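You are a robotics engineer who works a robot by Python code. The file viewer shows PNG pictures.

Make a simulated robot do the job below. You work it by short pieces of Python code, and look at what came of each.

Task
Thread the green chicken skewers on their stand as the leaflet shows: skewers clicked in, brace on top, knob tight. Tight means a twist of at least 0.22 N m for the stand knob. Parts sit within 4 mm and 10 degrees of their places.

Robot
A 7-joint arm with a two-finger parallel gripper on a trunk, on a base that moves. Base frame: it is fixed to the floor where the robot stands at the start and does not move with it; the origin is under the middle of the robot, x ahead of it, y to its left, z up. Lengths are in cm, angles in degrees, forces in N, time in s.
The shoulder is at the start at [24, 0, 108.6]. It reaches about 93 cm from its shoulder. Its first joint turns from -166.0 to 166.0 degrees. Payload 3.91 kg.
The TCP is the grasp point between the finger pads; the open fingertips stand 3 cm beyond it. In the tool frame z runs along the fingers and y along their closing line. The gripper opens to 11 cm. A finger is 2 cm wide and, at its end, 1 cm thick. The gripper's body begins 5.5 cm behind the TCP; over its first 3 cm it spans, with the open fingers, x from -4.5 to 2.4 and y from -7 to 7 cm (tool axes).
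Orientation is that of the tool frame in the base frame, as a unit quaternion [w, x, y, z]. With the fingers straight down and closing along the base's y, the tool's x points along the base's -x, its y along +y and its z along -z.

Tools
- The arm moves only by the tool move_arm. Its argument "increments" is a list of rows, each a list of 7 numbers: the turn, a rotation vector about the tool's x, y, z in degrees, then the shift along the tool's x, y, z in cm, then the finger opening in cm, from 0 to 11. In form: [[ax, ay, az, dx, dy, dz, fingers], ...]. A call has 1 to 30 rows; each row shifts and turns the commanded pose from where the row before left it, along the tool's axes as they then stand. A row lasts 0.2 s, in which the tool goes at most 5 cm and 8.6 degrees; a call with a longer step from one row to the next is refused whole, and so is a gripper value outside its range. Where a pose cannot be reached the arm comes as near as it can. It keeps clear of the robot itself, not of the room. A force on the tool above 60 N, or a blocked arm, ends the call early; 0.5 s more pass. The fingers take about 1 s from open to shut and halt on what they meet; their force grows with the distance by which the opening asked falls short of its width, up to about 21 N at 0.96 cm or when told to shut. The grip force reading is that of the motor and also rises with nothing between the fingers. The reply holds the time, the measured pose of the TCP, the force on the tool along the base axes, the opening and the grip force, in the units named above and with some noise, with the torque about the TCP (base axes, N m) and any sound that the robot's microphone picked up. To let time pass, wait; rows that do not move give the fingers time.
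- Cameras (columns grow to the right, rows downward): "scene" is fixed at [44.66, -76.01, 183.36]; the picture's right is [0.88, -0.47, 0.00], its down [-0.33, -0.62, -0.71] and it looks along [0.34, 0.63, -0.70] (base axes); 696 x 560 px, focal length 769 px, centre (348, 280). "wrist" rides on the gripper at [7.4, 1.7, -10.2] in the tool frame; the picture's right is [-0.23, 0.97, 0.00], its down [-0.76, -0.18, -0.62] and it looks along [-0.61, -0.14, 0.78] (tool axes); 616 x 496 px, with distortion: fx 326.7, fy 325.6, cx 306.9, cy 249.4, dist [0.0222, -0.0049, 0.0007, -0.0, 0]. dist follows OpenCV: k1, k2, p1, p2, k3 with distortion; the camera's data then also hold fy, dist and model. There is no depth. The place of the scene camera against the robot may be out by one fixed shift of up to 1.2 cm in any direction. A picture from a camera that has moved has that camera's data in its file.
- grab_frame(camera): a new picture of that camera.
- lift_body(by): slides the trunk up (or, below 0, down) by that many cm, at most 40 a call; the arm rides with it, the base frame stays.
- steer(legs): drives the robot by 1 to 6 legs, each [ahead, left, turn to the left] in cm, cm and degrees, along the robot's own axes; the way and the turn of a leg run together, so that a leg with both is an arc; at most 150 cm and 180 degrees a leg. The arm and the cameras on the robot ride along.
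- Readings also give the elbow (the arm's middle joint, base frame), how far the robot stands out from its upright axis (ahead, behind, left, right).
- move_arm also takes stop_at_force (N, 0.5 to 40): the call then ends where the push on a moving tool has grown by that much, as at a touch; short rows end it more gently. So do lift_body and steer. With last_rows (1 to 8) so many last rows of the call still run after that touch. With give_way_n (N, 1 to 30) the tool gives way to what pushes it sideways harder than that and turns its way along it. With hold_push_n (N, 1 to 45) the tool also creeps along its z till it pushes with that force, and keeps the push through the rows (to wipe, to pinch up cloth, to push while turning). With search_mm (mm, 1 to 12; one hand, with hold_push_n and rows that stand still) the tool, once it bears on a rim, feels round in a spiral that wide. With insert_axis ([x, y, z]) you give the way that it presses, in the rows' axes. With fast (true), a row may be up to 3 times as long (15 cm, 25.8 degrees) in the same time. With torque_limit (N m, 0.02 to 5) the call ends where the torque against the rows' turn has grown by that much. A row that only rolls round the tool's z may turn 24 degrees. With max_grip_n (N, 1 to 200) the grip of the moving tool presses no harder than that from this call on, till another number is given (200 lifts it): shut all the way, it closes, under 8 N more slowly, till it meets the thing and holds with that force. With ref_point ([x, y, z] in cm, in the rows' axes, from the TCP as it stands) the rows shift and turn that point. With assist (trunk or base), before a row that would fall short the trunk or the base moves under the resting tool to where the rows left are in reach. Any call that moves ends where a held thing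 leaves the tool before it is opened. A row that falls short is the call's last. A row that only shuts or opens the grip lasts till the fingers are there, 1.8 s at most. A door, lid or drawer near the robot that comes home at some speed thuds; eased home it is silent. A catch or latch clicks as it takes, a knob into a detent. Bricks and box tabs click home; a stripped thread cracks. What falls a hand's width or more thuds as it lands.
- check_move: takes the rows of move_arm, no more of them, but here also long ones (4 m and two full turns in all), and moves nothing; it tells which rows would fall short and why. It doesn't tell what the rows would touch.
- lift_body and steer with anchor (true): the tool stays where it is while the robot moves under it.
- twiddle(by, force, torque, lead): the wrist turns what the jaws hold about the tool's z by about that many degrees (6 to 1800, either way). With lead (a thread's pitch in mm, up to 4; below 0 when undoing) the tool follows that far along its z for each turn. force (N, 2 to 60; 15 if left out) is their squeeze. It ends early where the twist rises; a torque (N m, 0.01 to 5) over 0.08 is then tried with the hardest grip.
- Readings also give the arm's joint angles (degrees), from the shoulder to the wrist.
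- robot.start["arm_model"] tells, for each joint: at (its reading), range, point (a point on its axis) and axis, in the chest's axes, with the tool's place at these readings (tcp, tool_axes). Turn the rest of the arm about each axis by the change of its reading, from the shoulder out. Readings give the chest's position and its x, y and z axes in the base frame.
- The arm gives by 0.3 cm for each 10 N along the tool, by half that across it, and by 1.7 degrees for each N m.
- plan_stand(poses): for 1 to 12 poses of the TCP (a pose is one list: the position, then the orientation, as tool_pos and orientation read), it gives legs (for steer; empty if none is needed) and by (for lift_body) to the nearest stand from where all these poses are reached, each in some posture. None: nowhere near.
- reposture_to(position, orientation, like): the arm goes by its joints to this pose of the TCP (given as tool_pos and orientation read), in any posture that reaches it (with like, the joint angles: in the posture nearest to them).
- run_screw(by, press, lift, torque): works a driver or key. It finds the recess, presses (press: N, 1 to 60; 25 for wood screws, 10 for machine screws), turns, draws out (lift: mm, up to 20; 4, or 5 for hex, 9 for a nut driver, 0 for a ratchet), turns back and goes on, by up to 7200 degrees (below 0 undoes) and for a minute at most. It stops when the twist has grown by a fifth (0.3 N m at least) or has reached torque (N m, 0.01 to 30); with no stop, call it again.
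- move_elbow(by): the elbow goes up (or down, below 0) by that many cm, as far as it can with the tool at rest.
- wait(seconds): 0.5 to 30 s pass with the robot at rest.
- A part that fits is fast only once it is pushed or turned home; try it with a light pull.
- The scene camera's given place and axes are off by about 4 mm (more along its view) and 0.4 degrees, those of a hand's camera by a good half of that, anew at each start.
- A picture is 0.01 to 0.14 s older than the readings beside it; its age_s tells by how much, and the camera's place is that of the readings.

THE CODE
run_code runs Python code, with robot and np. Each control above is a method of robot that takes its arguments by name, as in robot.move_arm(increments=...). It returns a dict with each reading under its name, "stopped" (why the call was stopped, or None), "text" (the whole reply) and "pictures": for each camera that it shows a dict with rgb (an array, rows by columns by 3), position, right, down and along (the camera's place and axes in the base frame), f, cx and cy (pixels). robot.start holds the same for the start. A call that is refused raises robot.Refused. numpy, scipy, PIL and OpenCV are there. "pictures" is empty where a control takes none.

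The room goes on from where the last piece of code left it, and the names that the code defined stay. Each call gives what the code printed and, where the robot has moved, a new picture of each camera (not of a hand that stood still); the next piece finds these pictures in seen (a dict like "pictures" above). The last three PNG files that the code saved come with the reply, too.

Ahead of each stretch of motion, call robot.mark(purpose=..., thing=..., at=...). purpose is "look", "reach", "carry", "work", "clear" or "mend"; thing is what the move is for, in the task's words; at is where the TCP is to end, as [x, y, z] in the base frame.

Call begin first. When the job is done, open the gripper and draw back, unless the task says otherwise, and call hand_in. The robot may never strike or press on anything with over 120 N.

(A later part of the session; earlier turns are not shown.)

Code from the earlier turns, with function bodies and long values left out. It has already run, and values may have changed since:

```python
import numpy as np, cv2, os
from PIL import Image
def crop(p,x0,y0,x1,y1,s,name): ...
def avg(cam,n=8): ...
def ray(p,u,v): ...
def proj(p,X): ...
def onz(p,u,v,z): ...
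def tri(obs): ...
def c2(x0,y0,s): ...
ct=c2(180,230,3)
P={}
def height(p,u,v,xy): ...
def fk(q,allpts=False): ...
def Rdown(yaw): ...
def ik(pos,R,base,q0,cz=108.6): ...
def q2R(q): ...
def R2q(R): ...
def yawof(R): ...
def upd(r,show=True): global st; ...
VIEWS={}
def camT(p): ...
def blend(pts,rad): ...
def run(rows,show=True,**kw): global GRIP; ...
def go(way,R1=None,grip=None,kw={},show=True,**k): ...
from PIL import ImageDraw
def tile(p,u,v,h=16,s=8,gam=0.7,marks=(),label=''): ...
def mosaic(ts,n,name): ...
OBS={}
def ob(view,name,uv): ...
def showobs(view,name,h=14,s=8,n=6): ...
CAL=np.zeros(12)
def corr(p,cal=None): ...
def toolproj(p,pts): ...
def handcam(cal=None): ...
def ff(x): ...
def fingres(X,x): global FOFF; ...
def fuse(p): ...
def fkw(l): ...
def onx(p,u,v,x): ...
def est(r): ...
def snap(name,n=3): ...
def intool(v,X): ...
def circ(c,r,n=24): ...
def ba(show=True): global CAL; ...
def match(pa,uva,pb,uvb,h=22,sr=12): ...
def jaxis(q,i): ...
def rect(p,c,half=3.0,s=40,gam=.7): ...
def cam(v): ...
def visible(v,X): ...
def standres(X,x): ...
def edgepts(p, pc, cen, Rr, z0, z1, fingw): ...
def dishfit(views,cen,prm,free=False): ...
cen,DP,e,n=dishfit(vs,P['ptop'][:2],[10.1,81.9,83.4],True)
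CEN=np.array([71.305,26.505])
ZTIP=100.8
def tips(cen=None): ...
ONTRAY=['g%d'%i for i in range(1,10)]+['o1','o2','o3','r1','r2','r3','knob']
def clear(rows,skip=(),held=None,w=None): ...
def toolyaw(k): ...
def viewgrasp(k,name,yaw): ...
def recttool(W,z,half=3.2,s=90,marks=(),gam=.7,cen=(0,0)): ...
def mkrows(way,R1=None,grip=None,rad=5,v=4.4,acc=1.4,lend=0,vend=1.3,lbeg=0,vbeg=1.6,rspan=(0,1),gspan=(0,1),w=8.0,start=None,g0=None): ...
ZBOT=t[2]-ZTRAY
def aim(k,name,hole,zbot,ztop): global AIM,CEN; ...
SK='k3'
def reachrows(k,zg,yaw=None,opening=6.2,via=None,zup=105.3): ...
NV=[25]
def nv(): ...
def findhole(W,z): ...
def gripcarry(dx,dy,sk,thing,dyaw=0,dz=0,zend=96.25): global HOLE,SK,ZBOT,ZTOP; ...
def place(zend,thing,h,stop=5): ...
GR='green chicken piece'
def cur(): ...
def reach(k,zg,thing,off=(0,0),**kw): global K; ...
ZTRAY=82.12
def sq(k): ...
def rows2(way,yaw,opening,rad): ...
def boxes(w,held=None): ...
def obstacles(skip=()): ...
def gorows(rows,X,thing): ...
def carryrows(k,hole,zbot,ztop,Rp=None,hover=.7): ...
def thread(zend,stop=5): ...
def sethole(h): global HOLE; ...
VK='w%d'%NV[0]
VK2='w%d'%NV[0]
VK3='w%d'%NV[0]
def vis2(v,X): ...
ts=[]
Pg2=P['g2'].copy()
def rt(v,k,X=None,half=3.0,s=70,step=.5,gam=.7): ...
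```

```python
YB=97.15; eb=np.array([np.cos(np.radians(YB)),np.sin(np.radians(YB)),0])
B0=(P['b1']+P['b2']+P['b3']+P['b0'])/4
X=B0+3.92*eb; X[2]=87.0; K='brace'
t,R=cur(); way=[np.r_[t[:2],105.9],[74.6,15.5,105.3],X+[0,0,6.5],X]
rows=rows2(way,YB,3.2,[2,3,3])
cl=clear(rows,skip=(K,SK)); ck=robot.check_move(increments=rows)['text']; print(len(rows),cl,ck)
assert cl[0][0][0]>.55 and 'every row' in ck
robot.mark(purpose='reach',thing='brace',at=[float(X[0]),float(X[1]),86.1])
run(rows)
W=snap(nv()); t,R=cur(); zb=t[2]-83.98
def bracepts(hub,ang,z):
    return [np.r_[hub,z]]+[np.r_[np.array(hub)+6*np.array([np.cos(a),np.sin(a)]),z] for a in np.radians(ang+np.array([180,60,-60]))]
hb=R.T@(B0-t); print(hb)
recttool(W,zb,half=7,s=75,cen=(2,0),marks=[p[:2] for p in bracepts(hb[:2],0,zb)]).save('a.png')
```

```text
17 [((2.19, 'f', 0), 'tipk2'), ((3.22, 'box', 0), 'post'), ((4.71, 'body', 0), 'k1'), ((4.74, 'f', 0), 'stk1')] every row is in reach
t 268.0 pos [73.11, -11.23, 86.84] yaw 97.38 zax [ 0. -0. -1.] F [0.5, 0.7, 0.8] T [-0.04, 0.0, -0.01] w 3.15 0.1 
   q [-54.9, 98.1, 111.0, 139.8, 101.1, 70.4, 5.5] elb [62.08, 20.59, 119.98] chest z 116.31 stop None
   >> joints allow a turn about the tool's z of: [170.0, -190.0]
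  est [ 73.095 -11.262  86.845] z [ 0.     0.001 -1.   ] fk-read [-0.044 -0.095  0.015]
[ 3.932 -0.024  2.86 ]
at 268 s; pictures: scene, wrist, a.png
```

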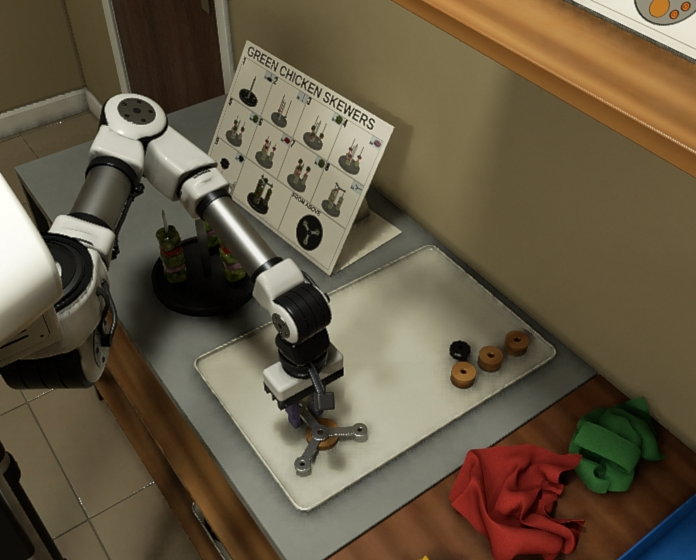

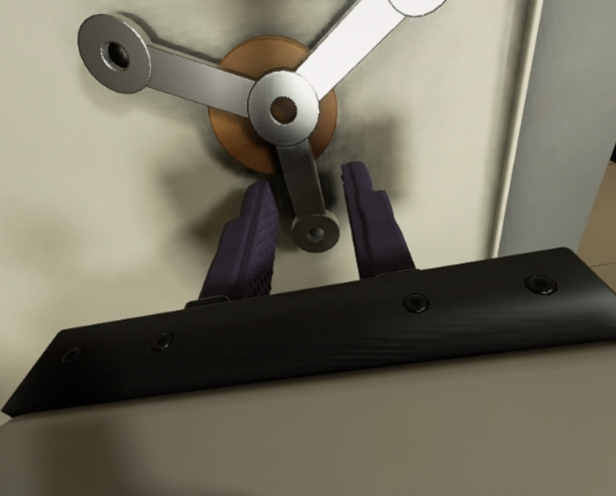

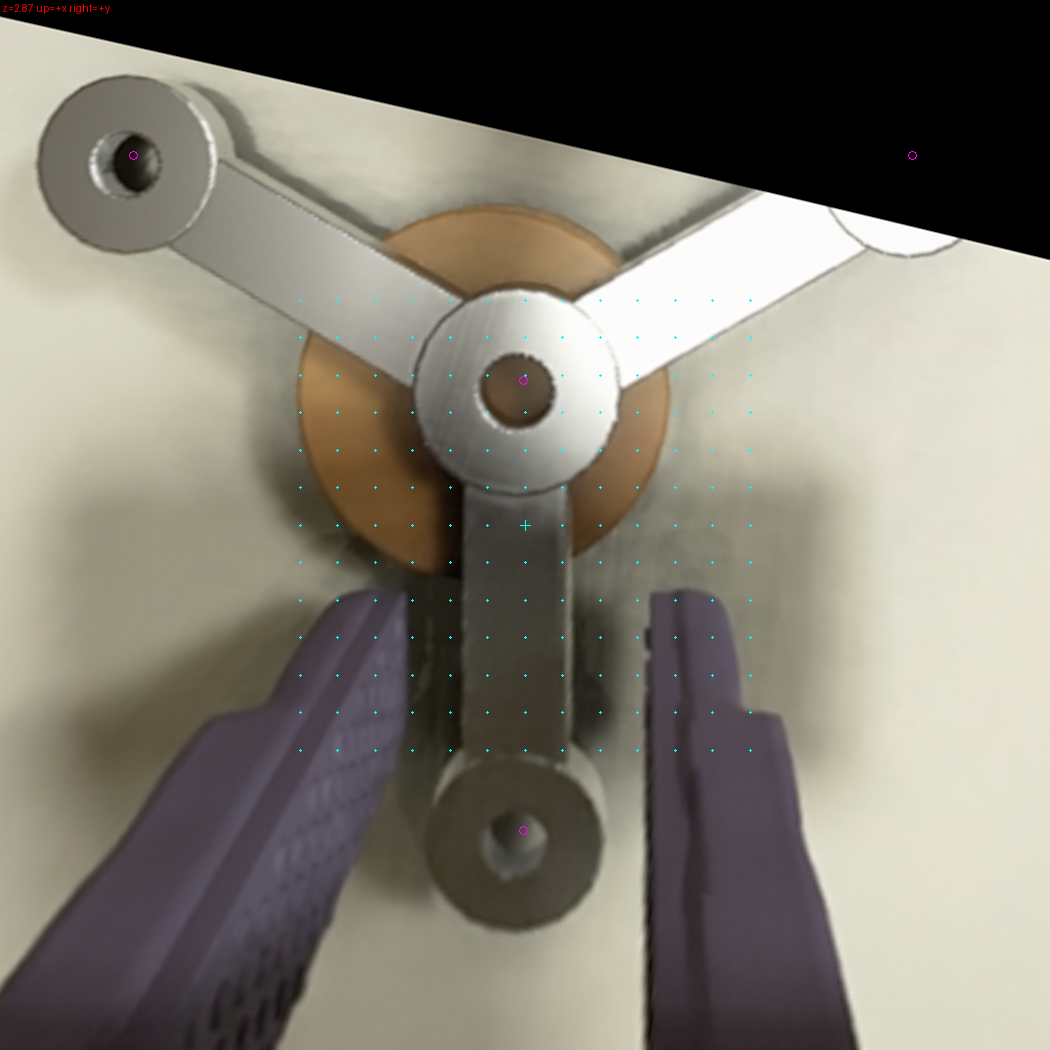

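```python
r=run([[0,0,0,-.12,-.12,.15,2.6],[0,0,0,0,0,.5,2.2]],stop_at_force=6,max_grip_n=200)
if r['stopped'] is None:
    r=run([[0,0,0,0,0,0,0]])
W=snap(nv()); t,R=cur(); zb=t[2]-83.98; print(zb)
recttool(W,zb,half=7,s=75,cen=(2,0),marks=[p[:2] for p in bracepts([3.9,0],0,zb)]).save('a.png')
```

```text
t 268.8 pos [73.07, -11.11, 86.26] yaw 97.38 zax [ 0.003  0.    -1.   ] F [0.5, -0.8, 0.0] T [0.01, -0.01, -0.05] w 2.19 0.2 
   q [-55.1, 97.7, 111.9, 139.5, 102.0, 70.0, 5.9] elb [61.79, 20.65, 119.85] chest z 116.31 stop None
   >> joints allow a turn about the tool's z of: [170.0, -190.0]
t 269.6 pos [73.06, -11.11, 86.27] yaw 97.38 zax [ 0.003  0.    -1.   ] F [0.0, 0.2, 0.0] T [0.0, -0.01, -0.01] w 1.36 20.8 
   q [-55.1, 97.7, 111.9, 139.5, 102.0, 69.9, 5.8] elb [61.79, 20.65, 119.85] chest z 116.31 stop None
   >> mean force: [0.06, -0.24, -0.13]
   >> joints allow a turn about the tool's z of: [170.0, -190.0]
  est [ 73.076 -11.119  86.285] z [ 0.002 -0.001 -1.   ] fk-read [ 0.047 -0.028  0.044]
2.3045132170421567
at 270 s; pictures: scene, wrist, a.png
```

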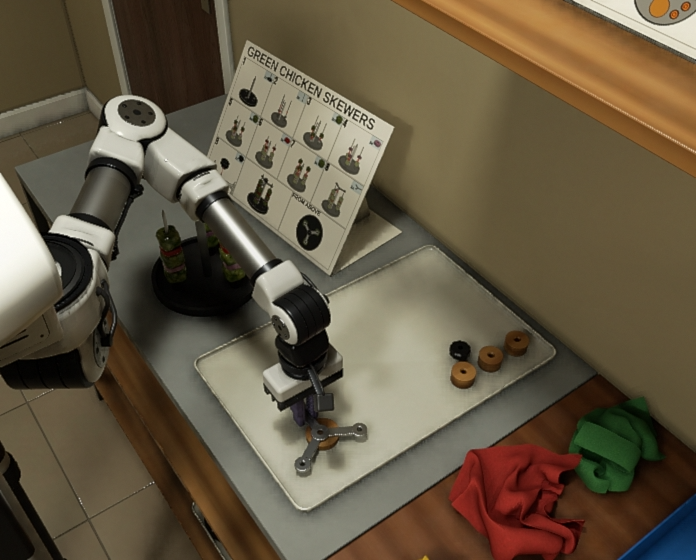

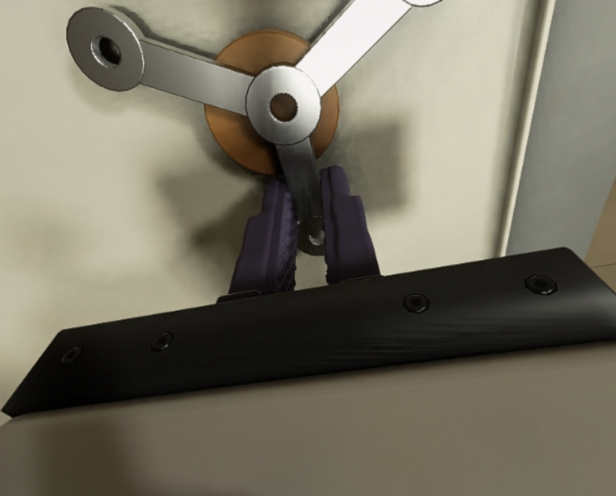

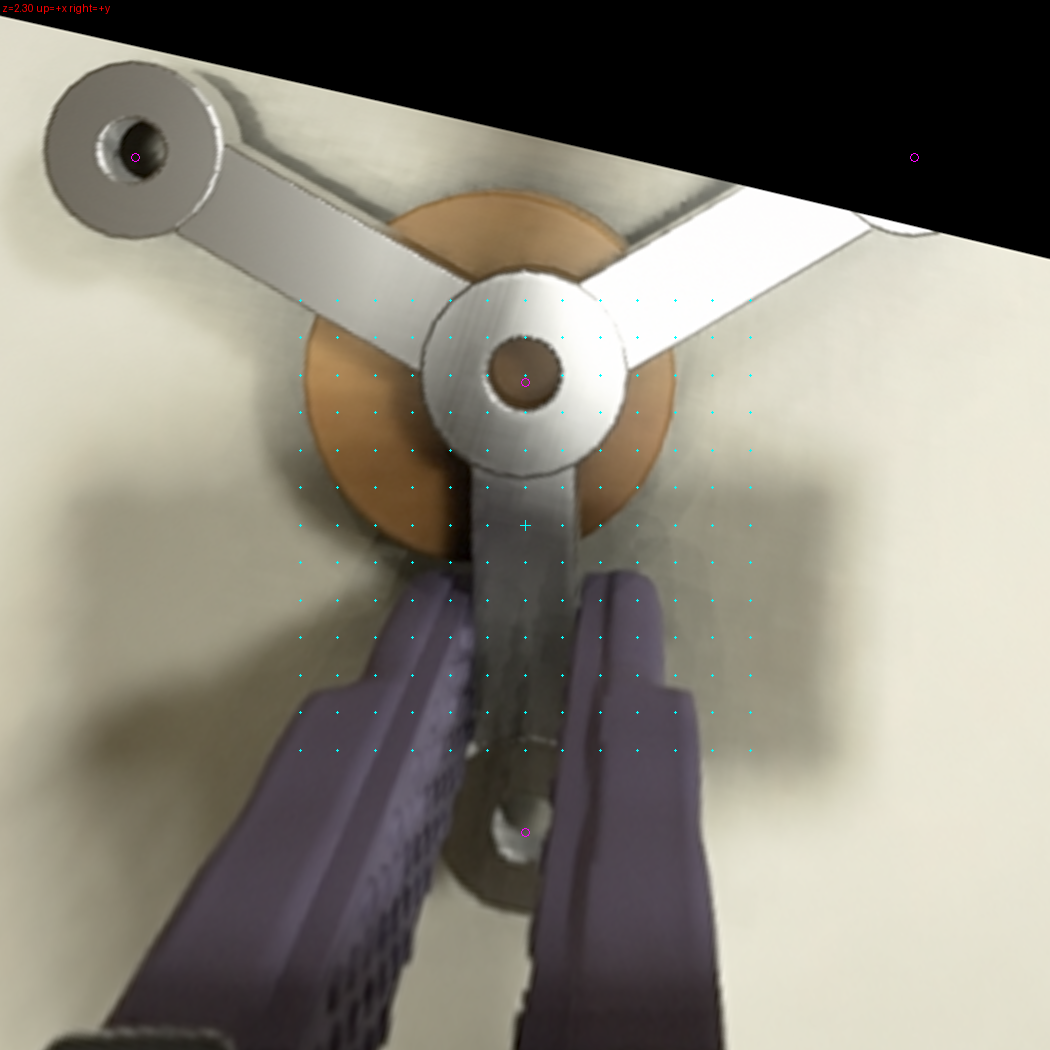

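```python
WB0=W; ZB=2.30
RB=Rdown(65.7); HUB=np.array([4.02,-.01,ZB+.5])
XB=np.r_[CEN,ZTIP+.9]-RB@HUB
robot.mark(purpose='carry',thing='brace',at=[float(XB[0]),float(XB[1]),101.3])
r=go([t+[0,0,5],[73,0,99.5]],Rdown(85),0,rad=3,lbeg=1.0,vbeg=1.0,rspan=(.25,1),acc=1.2)
W=snap(nv())
recttool(W,ZB,half=7,s=75,cen=(2,0),marks=[p[:2] for p in bracepts(HUB[:2],0,ZB)]).save('a.png')
```

```text
t 271.8 pos [73.27, 0.11, 99.46] yaw 84.89 zax [-0.004 -0.001 -1.   ] F [1.0, 0.1, -1.5] T [0.05, -0.01, 0.02] w 1.36 21.6 
   q [-80.3, 107.0, 89.5, 138.6, 78.1, 77.7, 46.2] elb [47.43, 24.65, 126.9] chest z 116.38 stop None
   >> joints allow a turn about the tool's z of: [120.0, -80.0]
  est [73.239  0.132 99.445] z [-0.003 -0.001 -1.   ] fk-read [-0.093  0.067 -0.044]
at 272 s; pictures: scene, wrist, a.png
```

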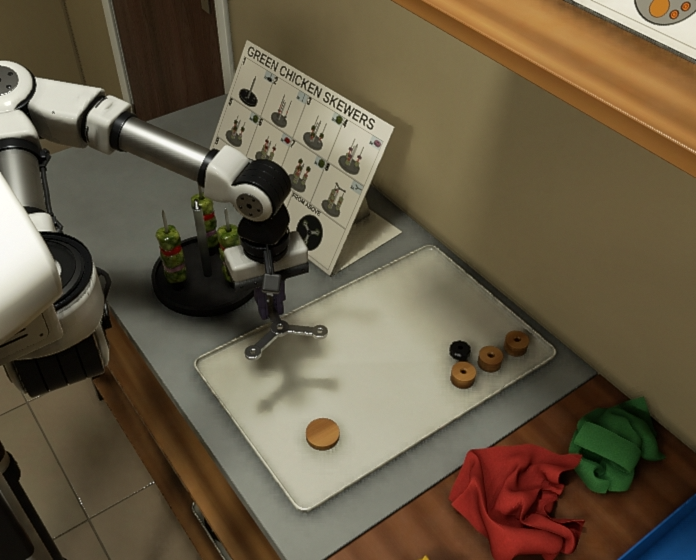

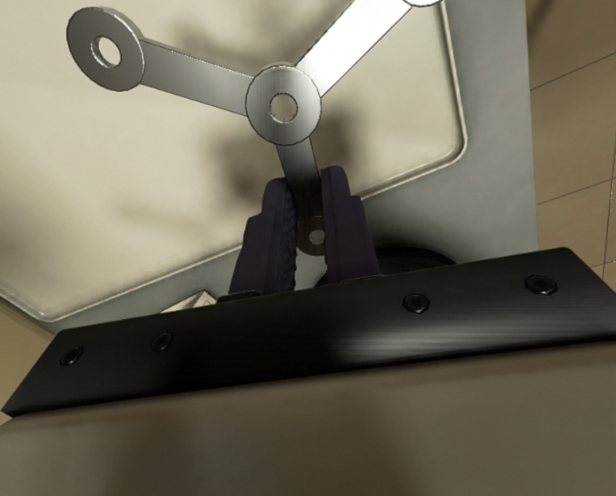

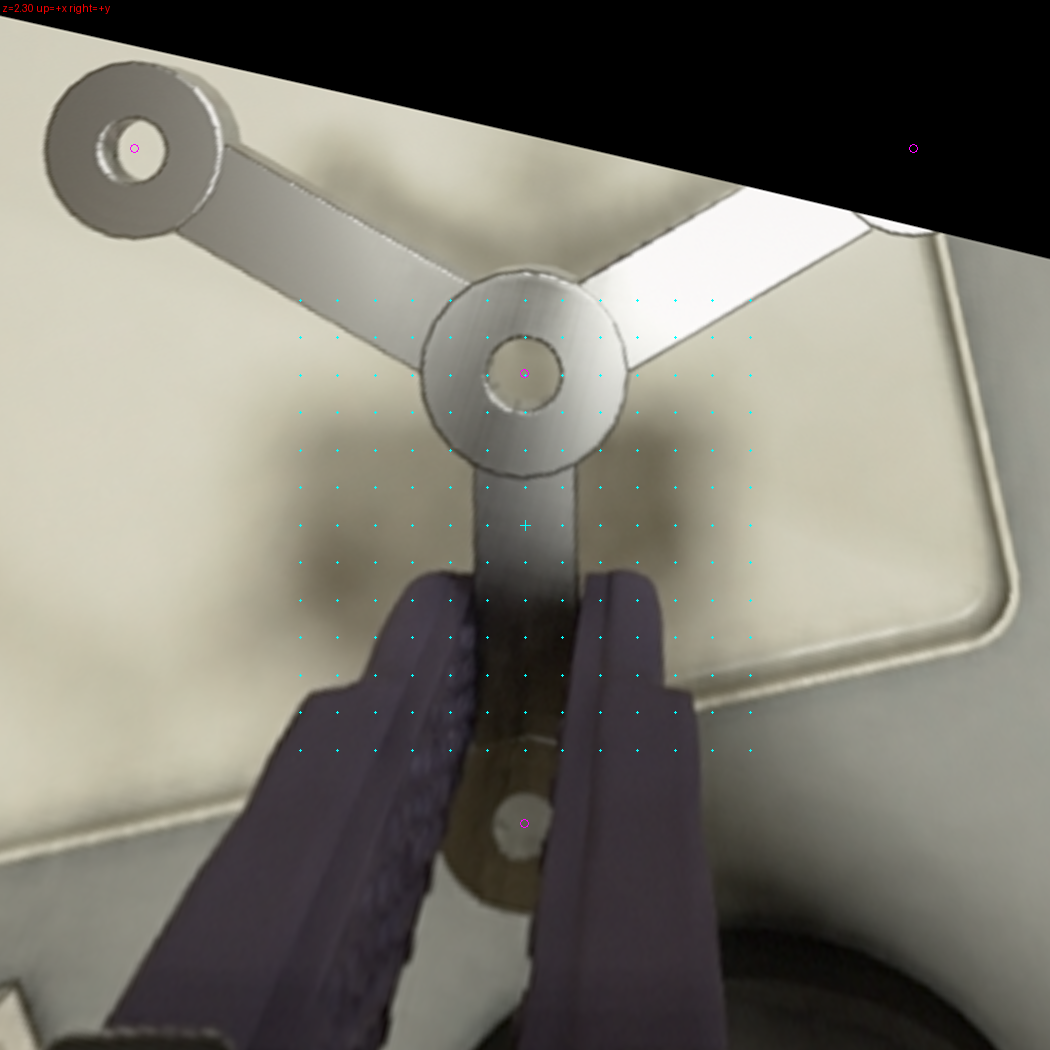

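```python
t,R=cur()
rows=mkrows([[73.1,12,105.6],[XB[0],XB[1]-1.5,105.6],XB],RB,0,rad=[5,1.5],rspan=(0,.85),lend=1.0,acc=1.2)
cl=clear(rows,w=1.4); print(len(rows),cl,robot.check_move(increments=rows)['text'])
r=run(rows)
def braceview():
    W=snap(nv()); t,R=cur(); c=corr(W)
    cen,_,e,n=dishfit([(W,c,(60,440,0))],CEN,DP); print('dish',cen,e,n)
    hc=handcam(); mk=[]
    pts={k:R.T@(q-t) for k,q in tips(cen).items()}; pts['stud']=R.T@(np.r_[cen,100.34]-t); print(pts)
    # where the tips and stud would show if they stood right under the holes
    want=bracepts(HUB[:2],0,0); want[0][2]=pts['stud'][2]
    for w in want[1:]: w[2]=pts['k1'][2]
    ts=[tile(W,*proj(hc,want[0]),h=32,s=10,gam=.6,marks=[proj(hc,circ(want[0],.3,16)),proj(hc,want[0])],label='stud')]
    ts+=[tile(W,*proj(hc,w),h=32,s=10,gam=.6,marks=[proj(hc,w)],label='tip') for w in (want[1],want[3])]
    Sx=avg('scene',6); ts.append(tile(Sx,197,205,h=53.34,s=6,gam=.6).resize((640,640)))
    mosaic(ts,2,'a.png'); return W,pts,want
W,pts,want=braceview()
```

```text
11 [((1.0, 'f', 10), 'k3'), ((1.4, 'f', 6), 'k2'), ((2.36, 'f', 8), 'post'), ((5.52, 'f', 8), 'k1')] every row is in reach
t 274.6 pos [72.97, 30.18, 104.62] yaw 65.41 zax [-0.002  0.003 -1.   ] F [0.4, -0.4, -1.3] T [0.06, -0.02, 0.02] w 1.36 21.9 
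   q [-96.9, 101.0, 86.0, 102.3, 78.6, 91.6, 116.9] elb [37.32, 24.81, 123.69] chest z 116.38 stop None
   >> joints allow a turn about the tool's z of: [50.0, -140.0]
  est [ 72.95  30.17 104.62] z [-0.002  0.003 -1.   ] fk-read [-0.061 -0.03   0.001]
numpy/_core/fromnumeric.py:3860: RuntimeWarning: Mean of empty slice.
  return _methods._mean(a, axis=axis, dtype=dtype,
numpy/_core/_methods.py:144: RuntimeWarning: invalid value encountered in scalar divide
  ret = ret.dtype.type(ret / rcount)
dish [71.305 26.505] nan 0
{'k3': array([-1.974, -0.012,  3.825]), 'k2': array([ 7.   , -5.252,  3.788]), 'k1': array([7.051, 5.14 , 3.821]), 'stud': array([ 4.026, -0.043,  4.271])}
at 275 s; pictures: scene, wrist, a.png
```

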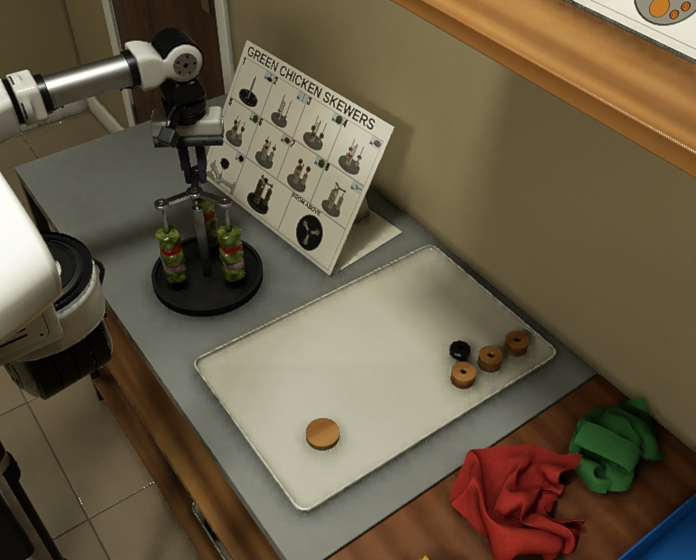

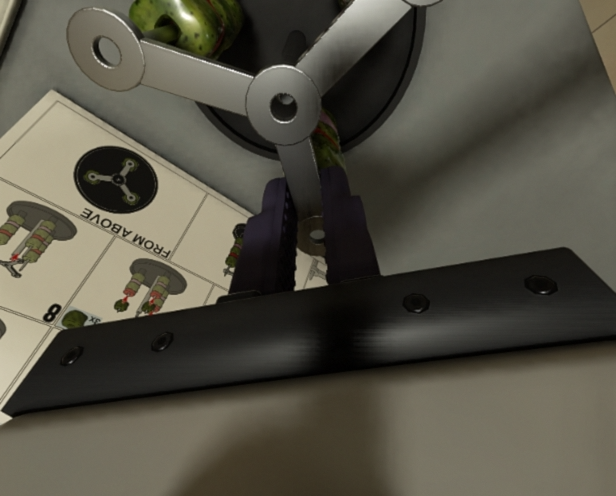

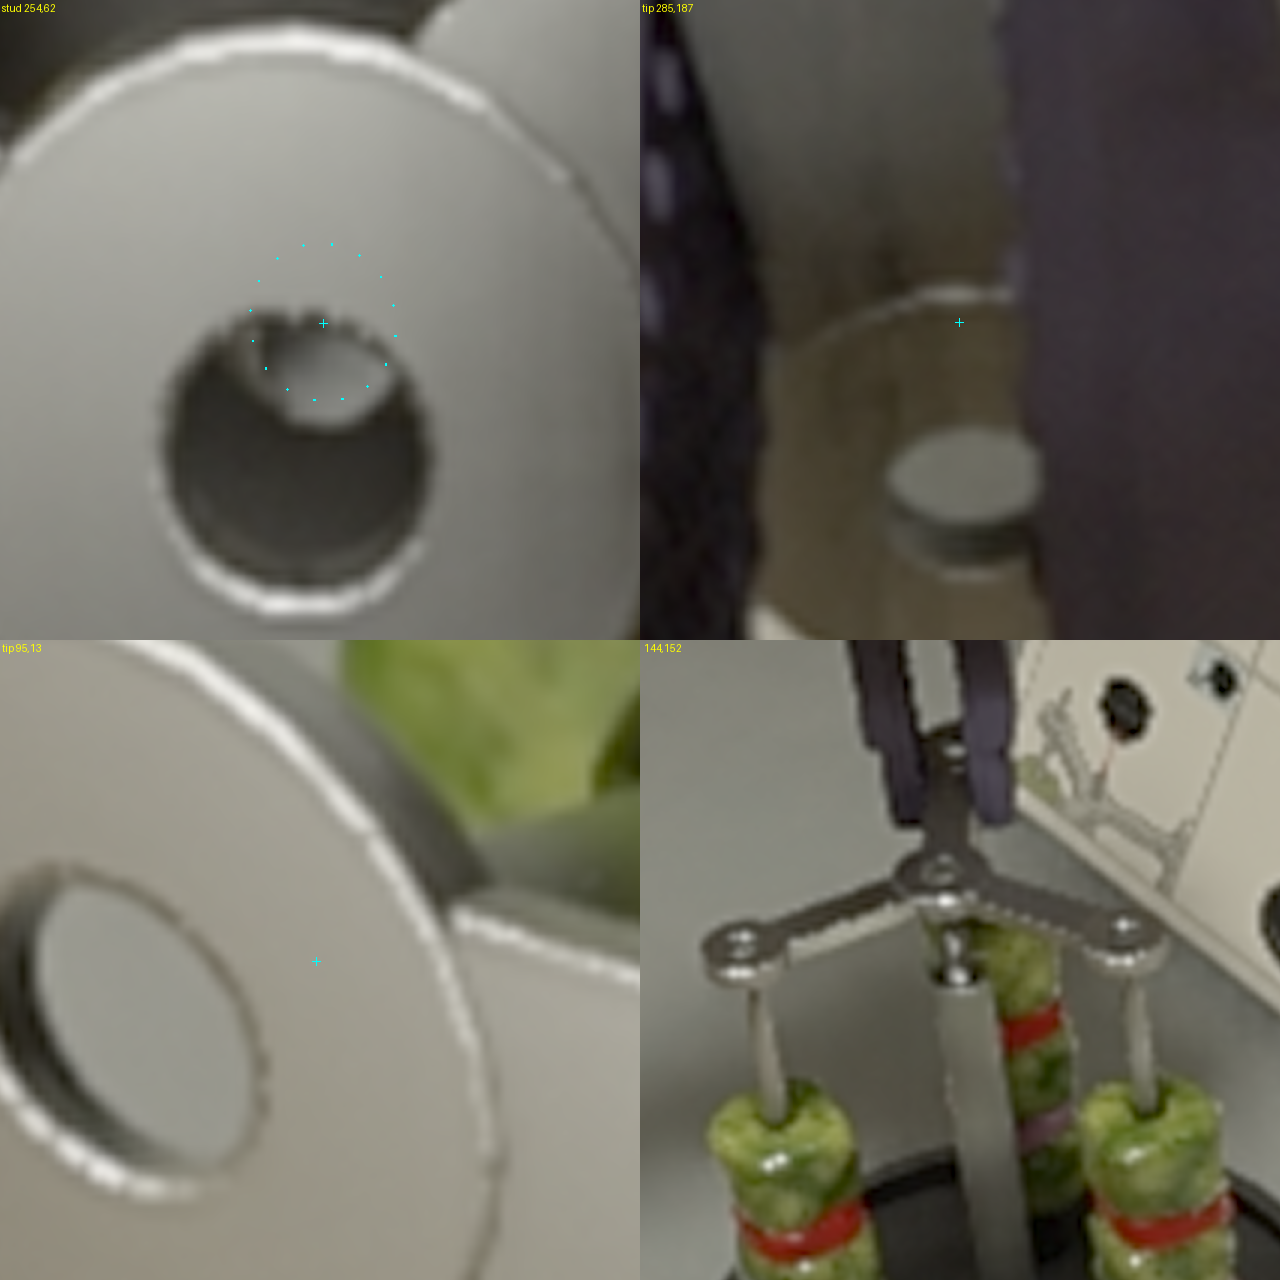

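```python
t,R=cur(); c=corr(W)
cen,_,e,n=dishfit([(W,c,(268,345,60))],CEN,DP); print(cen,e,n, R.T@(np.r_[cen,100.34]-t))
hc=handcam(); print('stud edge',onz(hc,254+32.7,62+42.8,4.27))
E=edgepts(W,c,cen,*DP,(268,345,60))
tile(W,310,90,h=130,s=4,marks=[np.array([x[2] for x in E])]).save('a.png')
```

```text
[71.305 26.611] 0.0055128732143154835 44 [3.93  0.001 4.272]
stud edge [ 3.624 -0.102  4.27 ]
at 275 s; pictures: a.png
```

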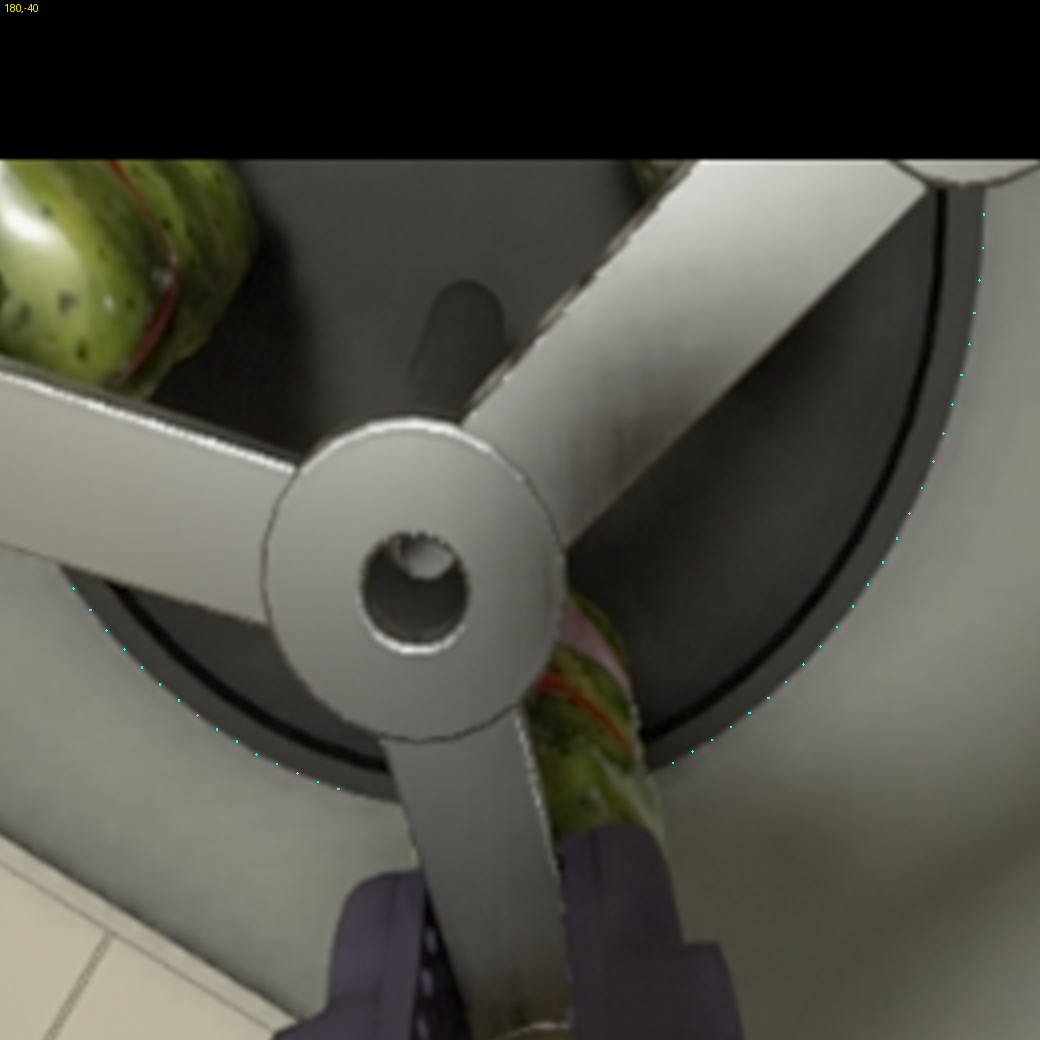

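```python
rows=[[0,0,-.2,-.1,0.01,.3,0]]+[[0,0,0,0,0,.3,0]]*9+[[0,0,0,0,0,.15,0]]*4
r=run(rows,stop_at_force=6)
W=snap(nv()); t,R=cur(); print('underside z',t[2]-2.8)
Sx=avg('scene',6)
mosaic([recttool(W,ZB,half=7,s=50,cen=(2,0),marks=[p[:2] for p in bracepts(HUB[:2],0,ZB)]),tile(Sx,197,215,h=50,s=7,gam=.6)],2,'a.png')
```

```text
t 278.0 pos [72.85, 30.1, 101.47] yaw 66.08 zax [ 0.  0. -1.] F [-0.4, -0.3, 0.2] T [0.01, -0.06, 0.02] w 1.36 20.9 
   q [-96.8, 98.7, 88.8, 102.9, 81.3, 89.2, 116.1] elb [37.45, 25.31, 121.75] chest z 116.37 stop stopped in row 14: the force on the tool changed by as much as was asked; the commanded pose now lies on the row's line, as far along as the tool got
   >> joints allow a turn about the tool's z of: [50.0, -200.0]
   >> stopped in row 14: the force on the tool changed by as much as was asked; the commanded pose now lies on the row's line, as far along as the tool got
  est [ 72.901  30.163 101.45 ] z [ 0.  0. -1.] fk-read [ 0.152  0.189 -0.059]
underside z 98.65038804094945
at 278 s; pictures: scene, wrist, a.png
```

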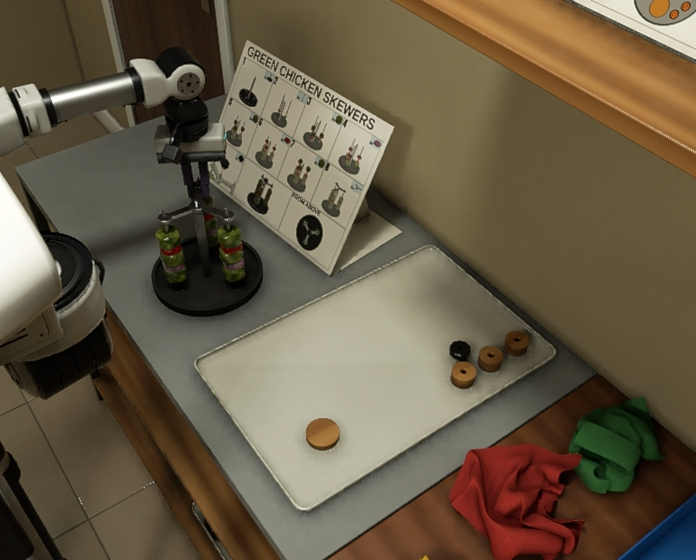

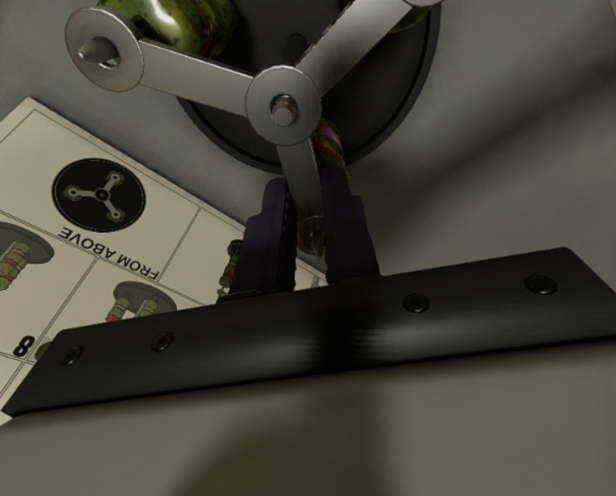

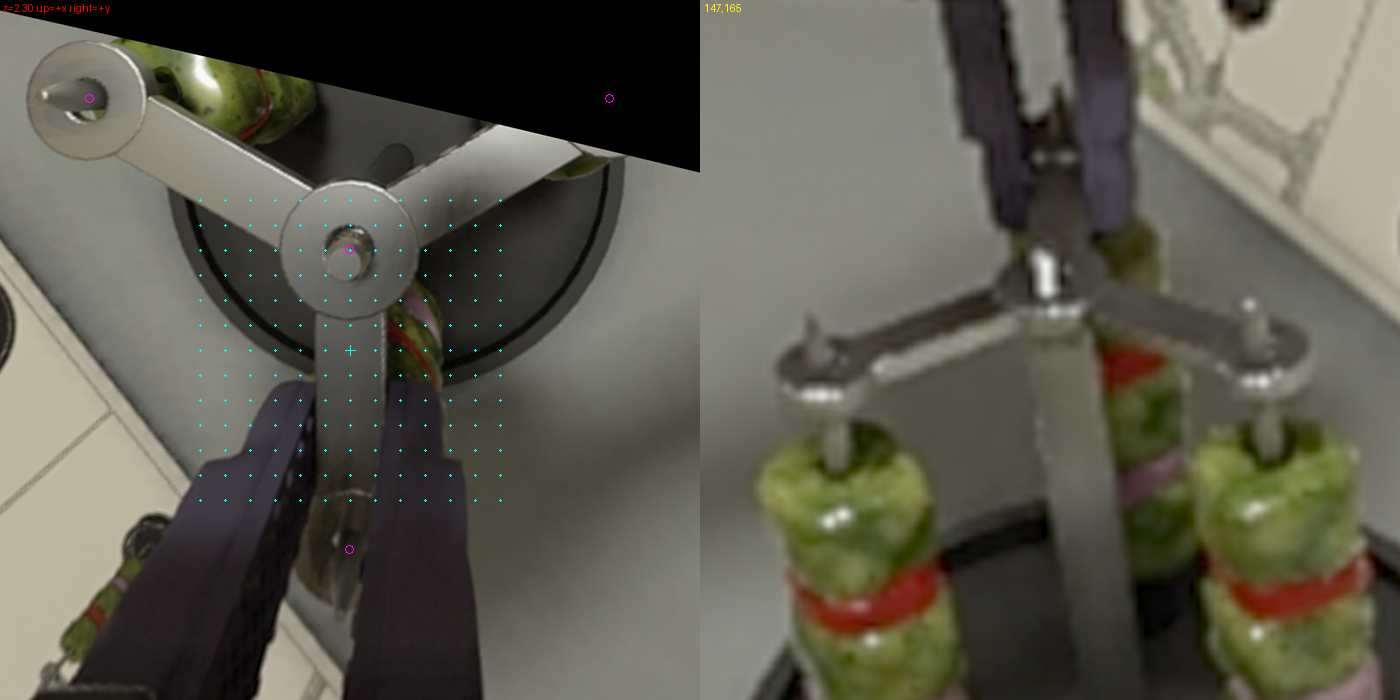

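```python
robot.mark(purpose='clear',thing='brace',at=[72.9,30.1,105.5])
run([[0,0,0,0,0,0,3.0]])
W=snap(nv()); WBR=W
def unwrap(v):
    c=cam(v); p0=np.r_[P['ptop'][:2],0]; d=c['position']-p0; d[2]=0; d/=np.linalg.norm(d); e=np.array([-d[1],d[0],0])
    zs=np.arange(100.7,98.2,-1/200); ys=np.arange(-.8,.8,1/200); Y,Z=np.meshgrid(ys,zs); Xr=np.sqrt(np.clip(.16-Y**2,0,None))
    pts=p0+Y.ravel()[:,None]*e+Xr.ravel()[:,None]*d+Z.ravel()[:,None]*[0,0,1]
    uv=proj(c,pts).reshape(*Y.shape,2).astype(np.float32)-.5
    tt=cv2.remap(VIEWS[v]['rgbf'].astype(np.float32),uv[...,0],uv[...,1],cv2.INTER_CUBIC)
    return Image.fromarray((255*np.clip(tt/255,0,1)**.7).astype(np.uint8))
mosaic([unwrap(v) for v in ('w5','w7','w22','w17')],4,'b.png')
mosaic([tile(VIEWS['w22'],402,85,h=42,s=8),tile(VIEWS['w5'],545,133,h=42,s=8)],2,'c.png')
K='knob'; t,R=cur(); X=np.r_[P[K][:2],85.9]; SK='k3'
way=[np.r_[t[:2],106.0],[79.5,20.5,105.4],X+[0,0,7],X]
Lt=np.linalg.norm(np.diff([t]+way,axis=0),axis=1).sum(); f0=4.5/Lt
rows=mkrows(way,Rdown(96),5.3,rad=[1.5,3,3],rspan=(f0,1-6.5/Lt),gspan=(f0,f0+4/Lt),lend=3.5,lbeg=2.0)
cl=clear(rows,skip=(K,)); ck=robot.check_move(increments=rows)['text']; print(len(rows),cl,ck)
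assert cl[0][0][0]>.55 and 'every row' in ck
robot.mark(purpose='reach',thing='stand knob',at=X.tolist())
run(rows)
W=snap(nv()); t,R=cur(); ZK=t[2]-P[K][2]
recttool(W,ZK,s=120,gam=.45).save('a.png')
```

```text
t 278.5 pos [72.85, 30.1, 101.47] yaw 66.08 zax [ 0.  0. -1.] F [-0.5, 0.5, 1.3] T [0.01, 0.03, 0.01] w 3.06 0.0 
   q [-96.8, 98.7, 88.8, 103.0, 81.3, 89.2, 116.1] elb [37.45, 25.31, 121.75] chest z 116.38 stop None
   >> mean force: [0.24, 0.1, -0.09]
   >> joints allow a turn about the tool's z of: [50.0, -200.0]
  est [ 72.9    30.144 101.451] z [-0.  0. -1.] fk-read [ 0.151  0.131 -0.058]
20 [((1.2, 'f', 5), 'k2'), ((1.25, 'f', 18), 's2'), ((1.36, 'f', 18), 's1'), ((1.44, 'f', 0), 'k3')] every row is in reach
t 282.9 pos [101.68, -11.45, 85.8] yaw 95.91 zax [ 0.003 -0.003 -1.   ] F [0.6, -0.8, 1.1] T [-0.01, -0.02, 0.0] w 5.32 0.0 
   q [-29.4, 89.6, 104.9, 80.1, 87.8, 75.2, 41.9] elb [73.56, 9.51, 115.09] chest z 116.38 stop None
   >> joints allow a turn about the tool's z of: [130.0, -210.0]
  est [101.704 -11.41   85.753] z [ 0.002 -0.002 -1.   ] fk-read [ 0.073  0.121 -0.141]
at 283 s; pictures: scene, wrist, b.png, c.png, a.png
```

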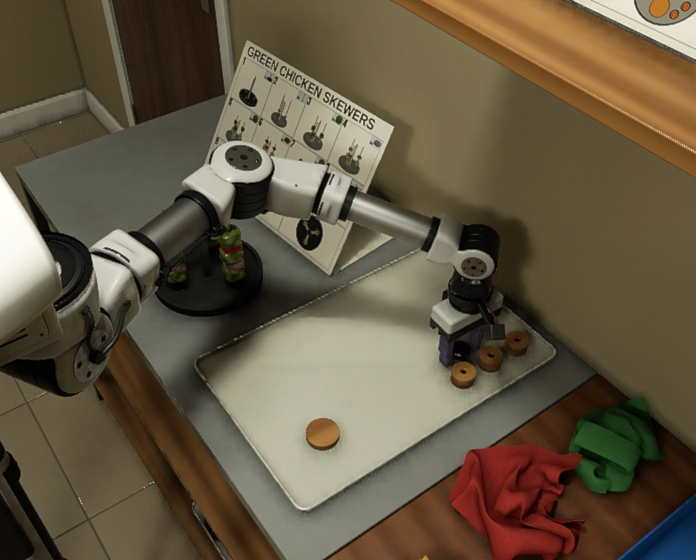

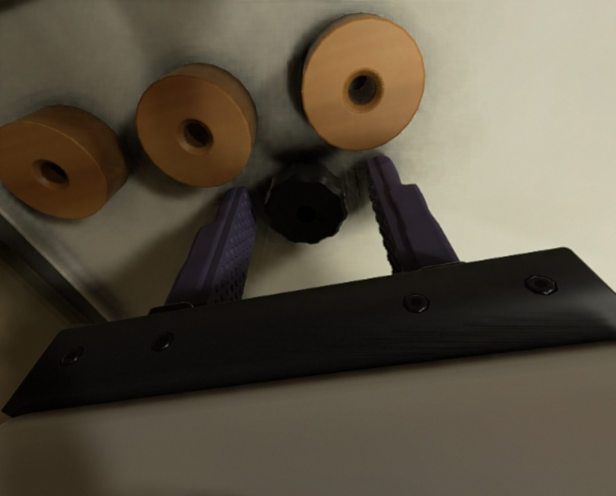

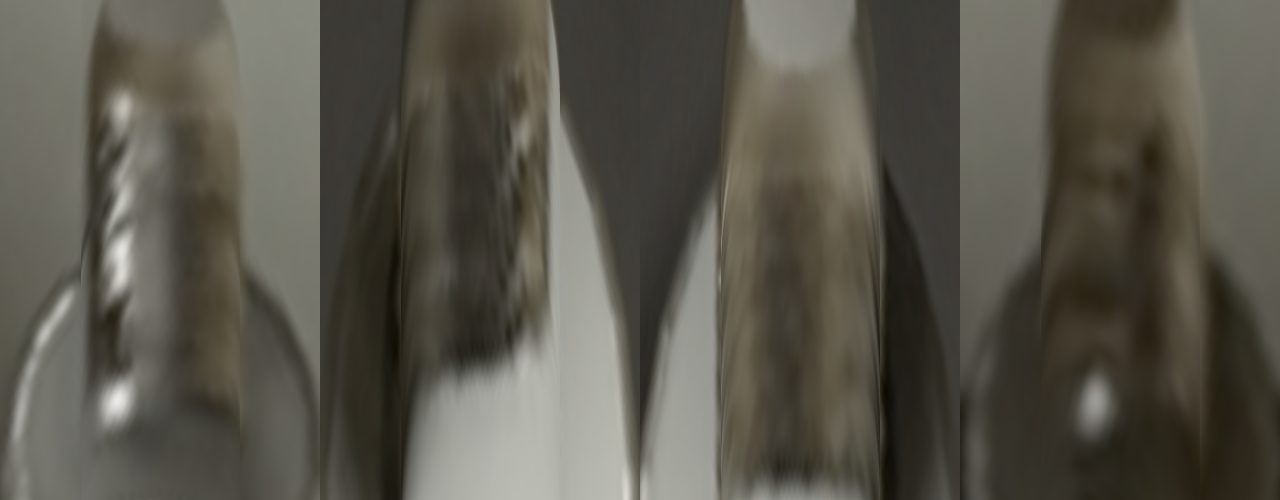

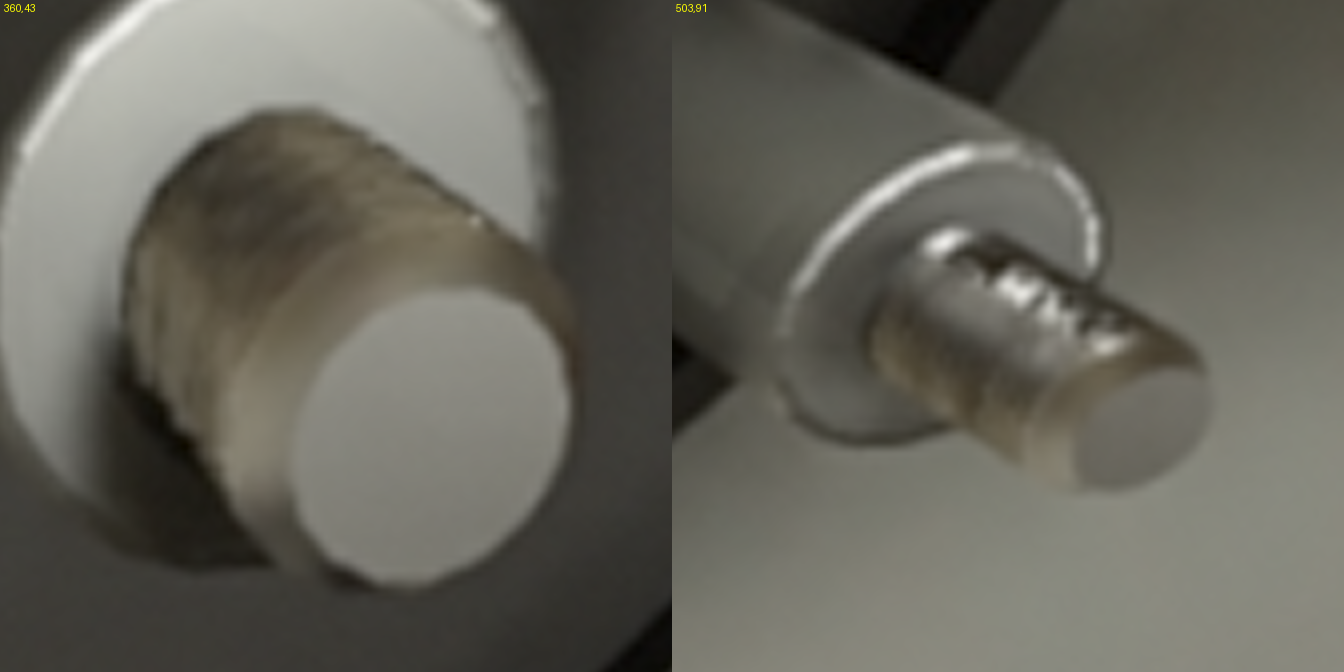

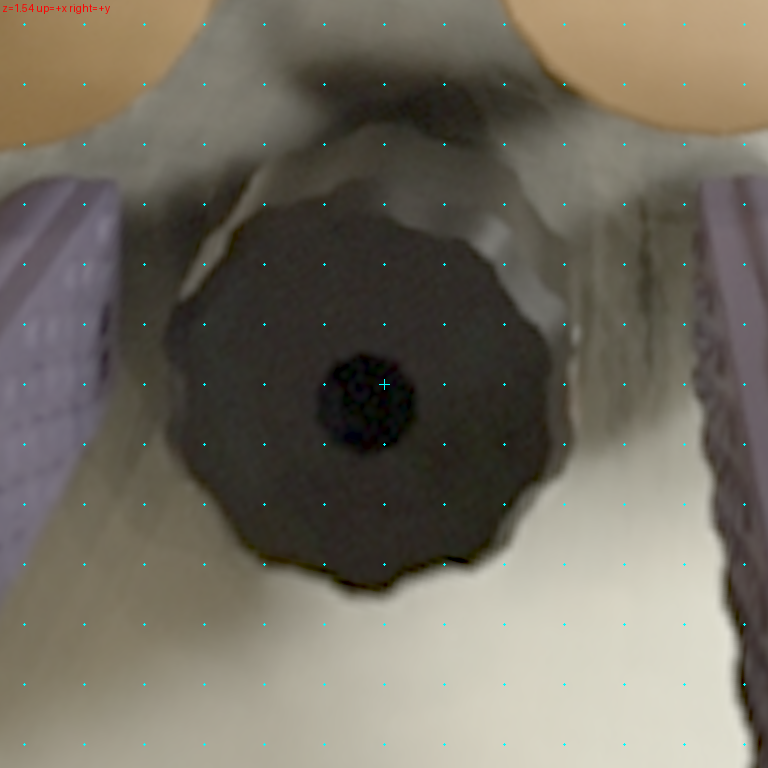

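```python
r=run([[0,0,0,-.17,-.14,-.1,4.4],[0,0,0,0,0,0,0]],max_grip_n=200)
W=snap(nv(),6); t,R=cur(); ZK=t[2]-P[K][2]; ZKB=t[2]-ZTRAY
def knobhole(W,z):
    hc=handcam(); s=100; half=1.2; n=int(2*half*s); a=(np.arange(n)+.5)/s-half; Y,X=np.meshgrid(a,-a)
    uv=proj(hc,np.c_[X.ravel(),Y.ravel(),np.full(n*n,z)]).reshape(n,n,2).astype(np.float32)-.5
    g=cv2.remap(W['rgbf'].astype(np.float32),uv[...,0],uv[...,1],cv2.INTER_CUBIC).mean(2)
    b=(np.arange(121)-60)/s; YY,XX=np.meshgrid(b,b); q=np.hypot(XX,YY)
    T=((q>.43)&(q<.56))/((q>.43)&(q<.56)).sum()-((q>.27)&(q<.39))/((q>.27)&(q<.39)).sum()
    m=cv2.filter2D(g,-1,T.astype(np.float32)); m[(np.abs(X)>.5)|(np.abs(Y)>.5)]=-9; i=np.unravel_index(np.argmax(m),m.shape)
    return np.array([X[i],Y[i]]),m[i]
HOLE,sc=knobhole(W,ZK); print(HOLE,sc,ZK,ZKB,FOFF)
recttool(W,ZK,s=120,gam=.45,marks=[HOLE]).save('a.png')
```

```text
t 284.0 pos [101.94, -11.25, 85.92] yaw 95.91 zax [ 0.003  0.    -1.   ] F [-0.3, -0.5, 0.6] T [-0.01, 0.02, -0.04] w 3.34 20.7 
   q [-29.6, 89.7, 104.7, 79.9, 87.7, 75.3, 42.3] elb [73.64, 9.44, 115.37] chest z 116.38 stop None
   >> joints allow a turn about the tool's z of: [130.0, -210.0]
  est [101.926 -11.188  85.908] z [ 0.003 -0.001 -1.   ] fk-read [-0.041  0.186 -0.037]
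[0.065 0.005] 3.302887 1.6937975935995127 3.787680225207609 [0.065 0.004 3.004]
at 284 s; pictures: scene, wrist, a.png
```

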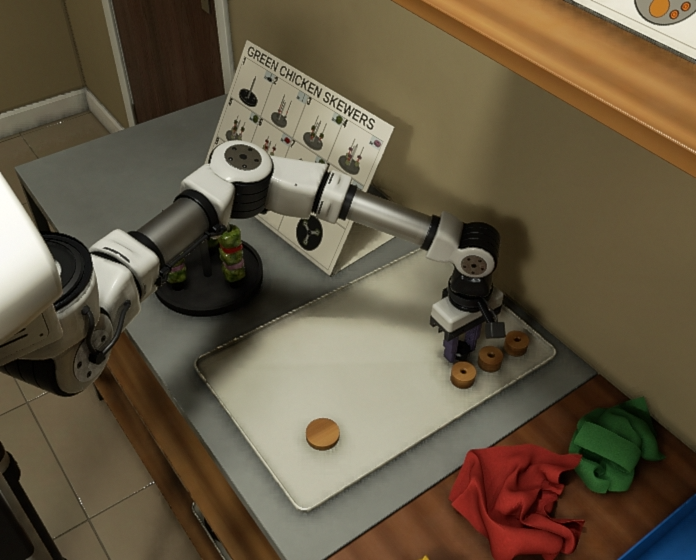

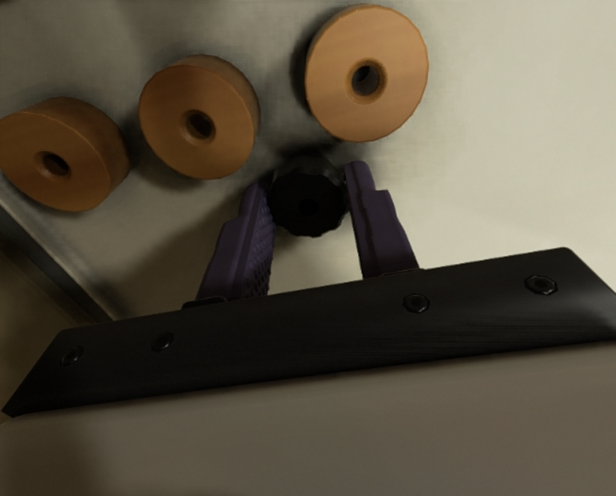

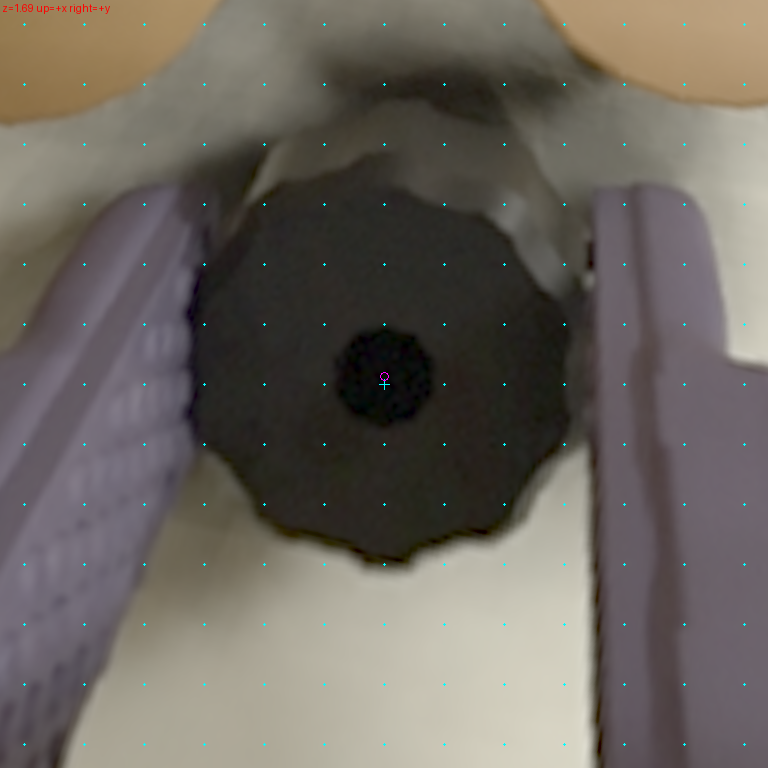

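```python
ONTRAY.remove('knob'); t,R=cur()
RK=Rdown(205); XK=np.r_[CEN,100.34+.8]-RK@np.array([HOLE[0],HOLE[1],ZKB])
rows=mkrows([t+[0,0,6],[81.5,14,106.2],[72.3,25.2,106.2],XK],RK,0,rad=[3.5,4,1.5],lbeg=1.0,rspan=(.1,.93),lend=1.0)
cl=clear(rows,held=(1.75,ZK,ZKB),w=3.4); ck=robot.check_move(increments=rows)['text']; print(len(rows),cl,ck)
assert cl[0][0][0]>.5 and 'every row' in ck
robot.mark(purpose='carry',thing='stand knob',at=[float(XK[0]),float(XK[1]),103.9])
run(rows)
def kview(z=None):
    W=snap(nv(),5); t,R=cur(); c=corr(W)
    cen,_,e,n=dishfit([(W,c,(195,425,135))],CEN,DP); h,sc=knobhole(W,ZK)
    print('dish',cen,e,n,'stud in tool',R.T@(np.r_[cen,100.34]-t),'hole',h,sc)
    mk=[proj(c,np.array(list(tips(cen).values()))),proj(c,circ(np.r_[cen,DP[2]],DP[0],48)),proj(c,circ(np.r_[cen,99.15],1.38,24))]
    I=Image.fromarray((255*(W['rgbf'][:320]/255)**.55).astype(np.uint8)).resize((1540,800),Image.BICUBIC); d=ImageDraw.Draw(I)
    for m in mk:
        for u,v in m: d.ellipse([2.5*u-1,2.5*v-1,2.5*u+1,2.5*v+1],fill=(0,255,255))
    I.save('a.png'); return W,cen,h
W,cen,h=kview()
```

```text
19 [((0.92, 'held', 0), 's1'), ((0.96, 'held', 0), 's2'), ((1.04, 'held', 18), 'post'), ((1.3, 'held', 16), 'k2')] every row is in reach
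t 288.2 pos [71.15, 26.61, 105.0] yaw -155.29 zax [-0.     0.002 -1.   ] F [0.1, 0.1, -1.1] T [0.0, -0.01, 0.03] w 3.34 21.0 
   q [-100.6, 108.4, 89.1, 110.2, 72.5, 84.6, -25.4] elb [35.28, 23.44, 127.71] chest z 116.41 stop None
   >> joints allow a turn about the tool's z of: [200.0, -40.0]
  est [ 71.18   26.619 104.982] z [-0.001  0.002 -1.   ] fk-read [ 0.089  0.026 -0.055]
dish [71.278 26.635] 0.028397168209433055 18 stud in tool [0.096 0.036 4.641] hole [ 0.015 -0.005] 1.2058705
at 288 s; pictures: scene, wrist, a.png
```

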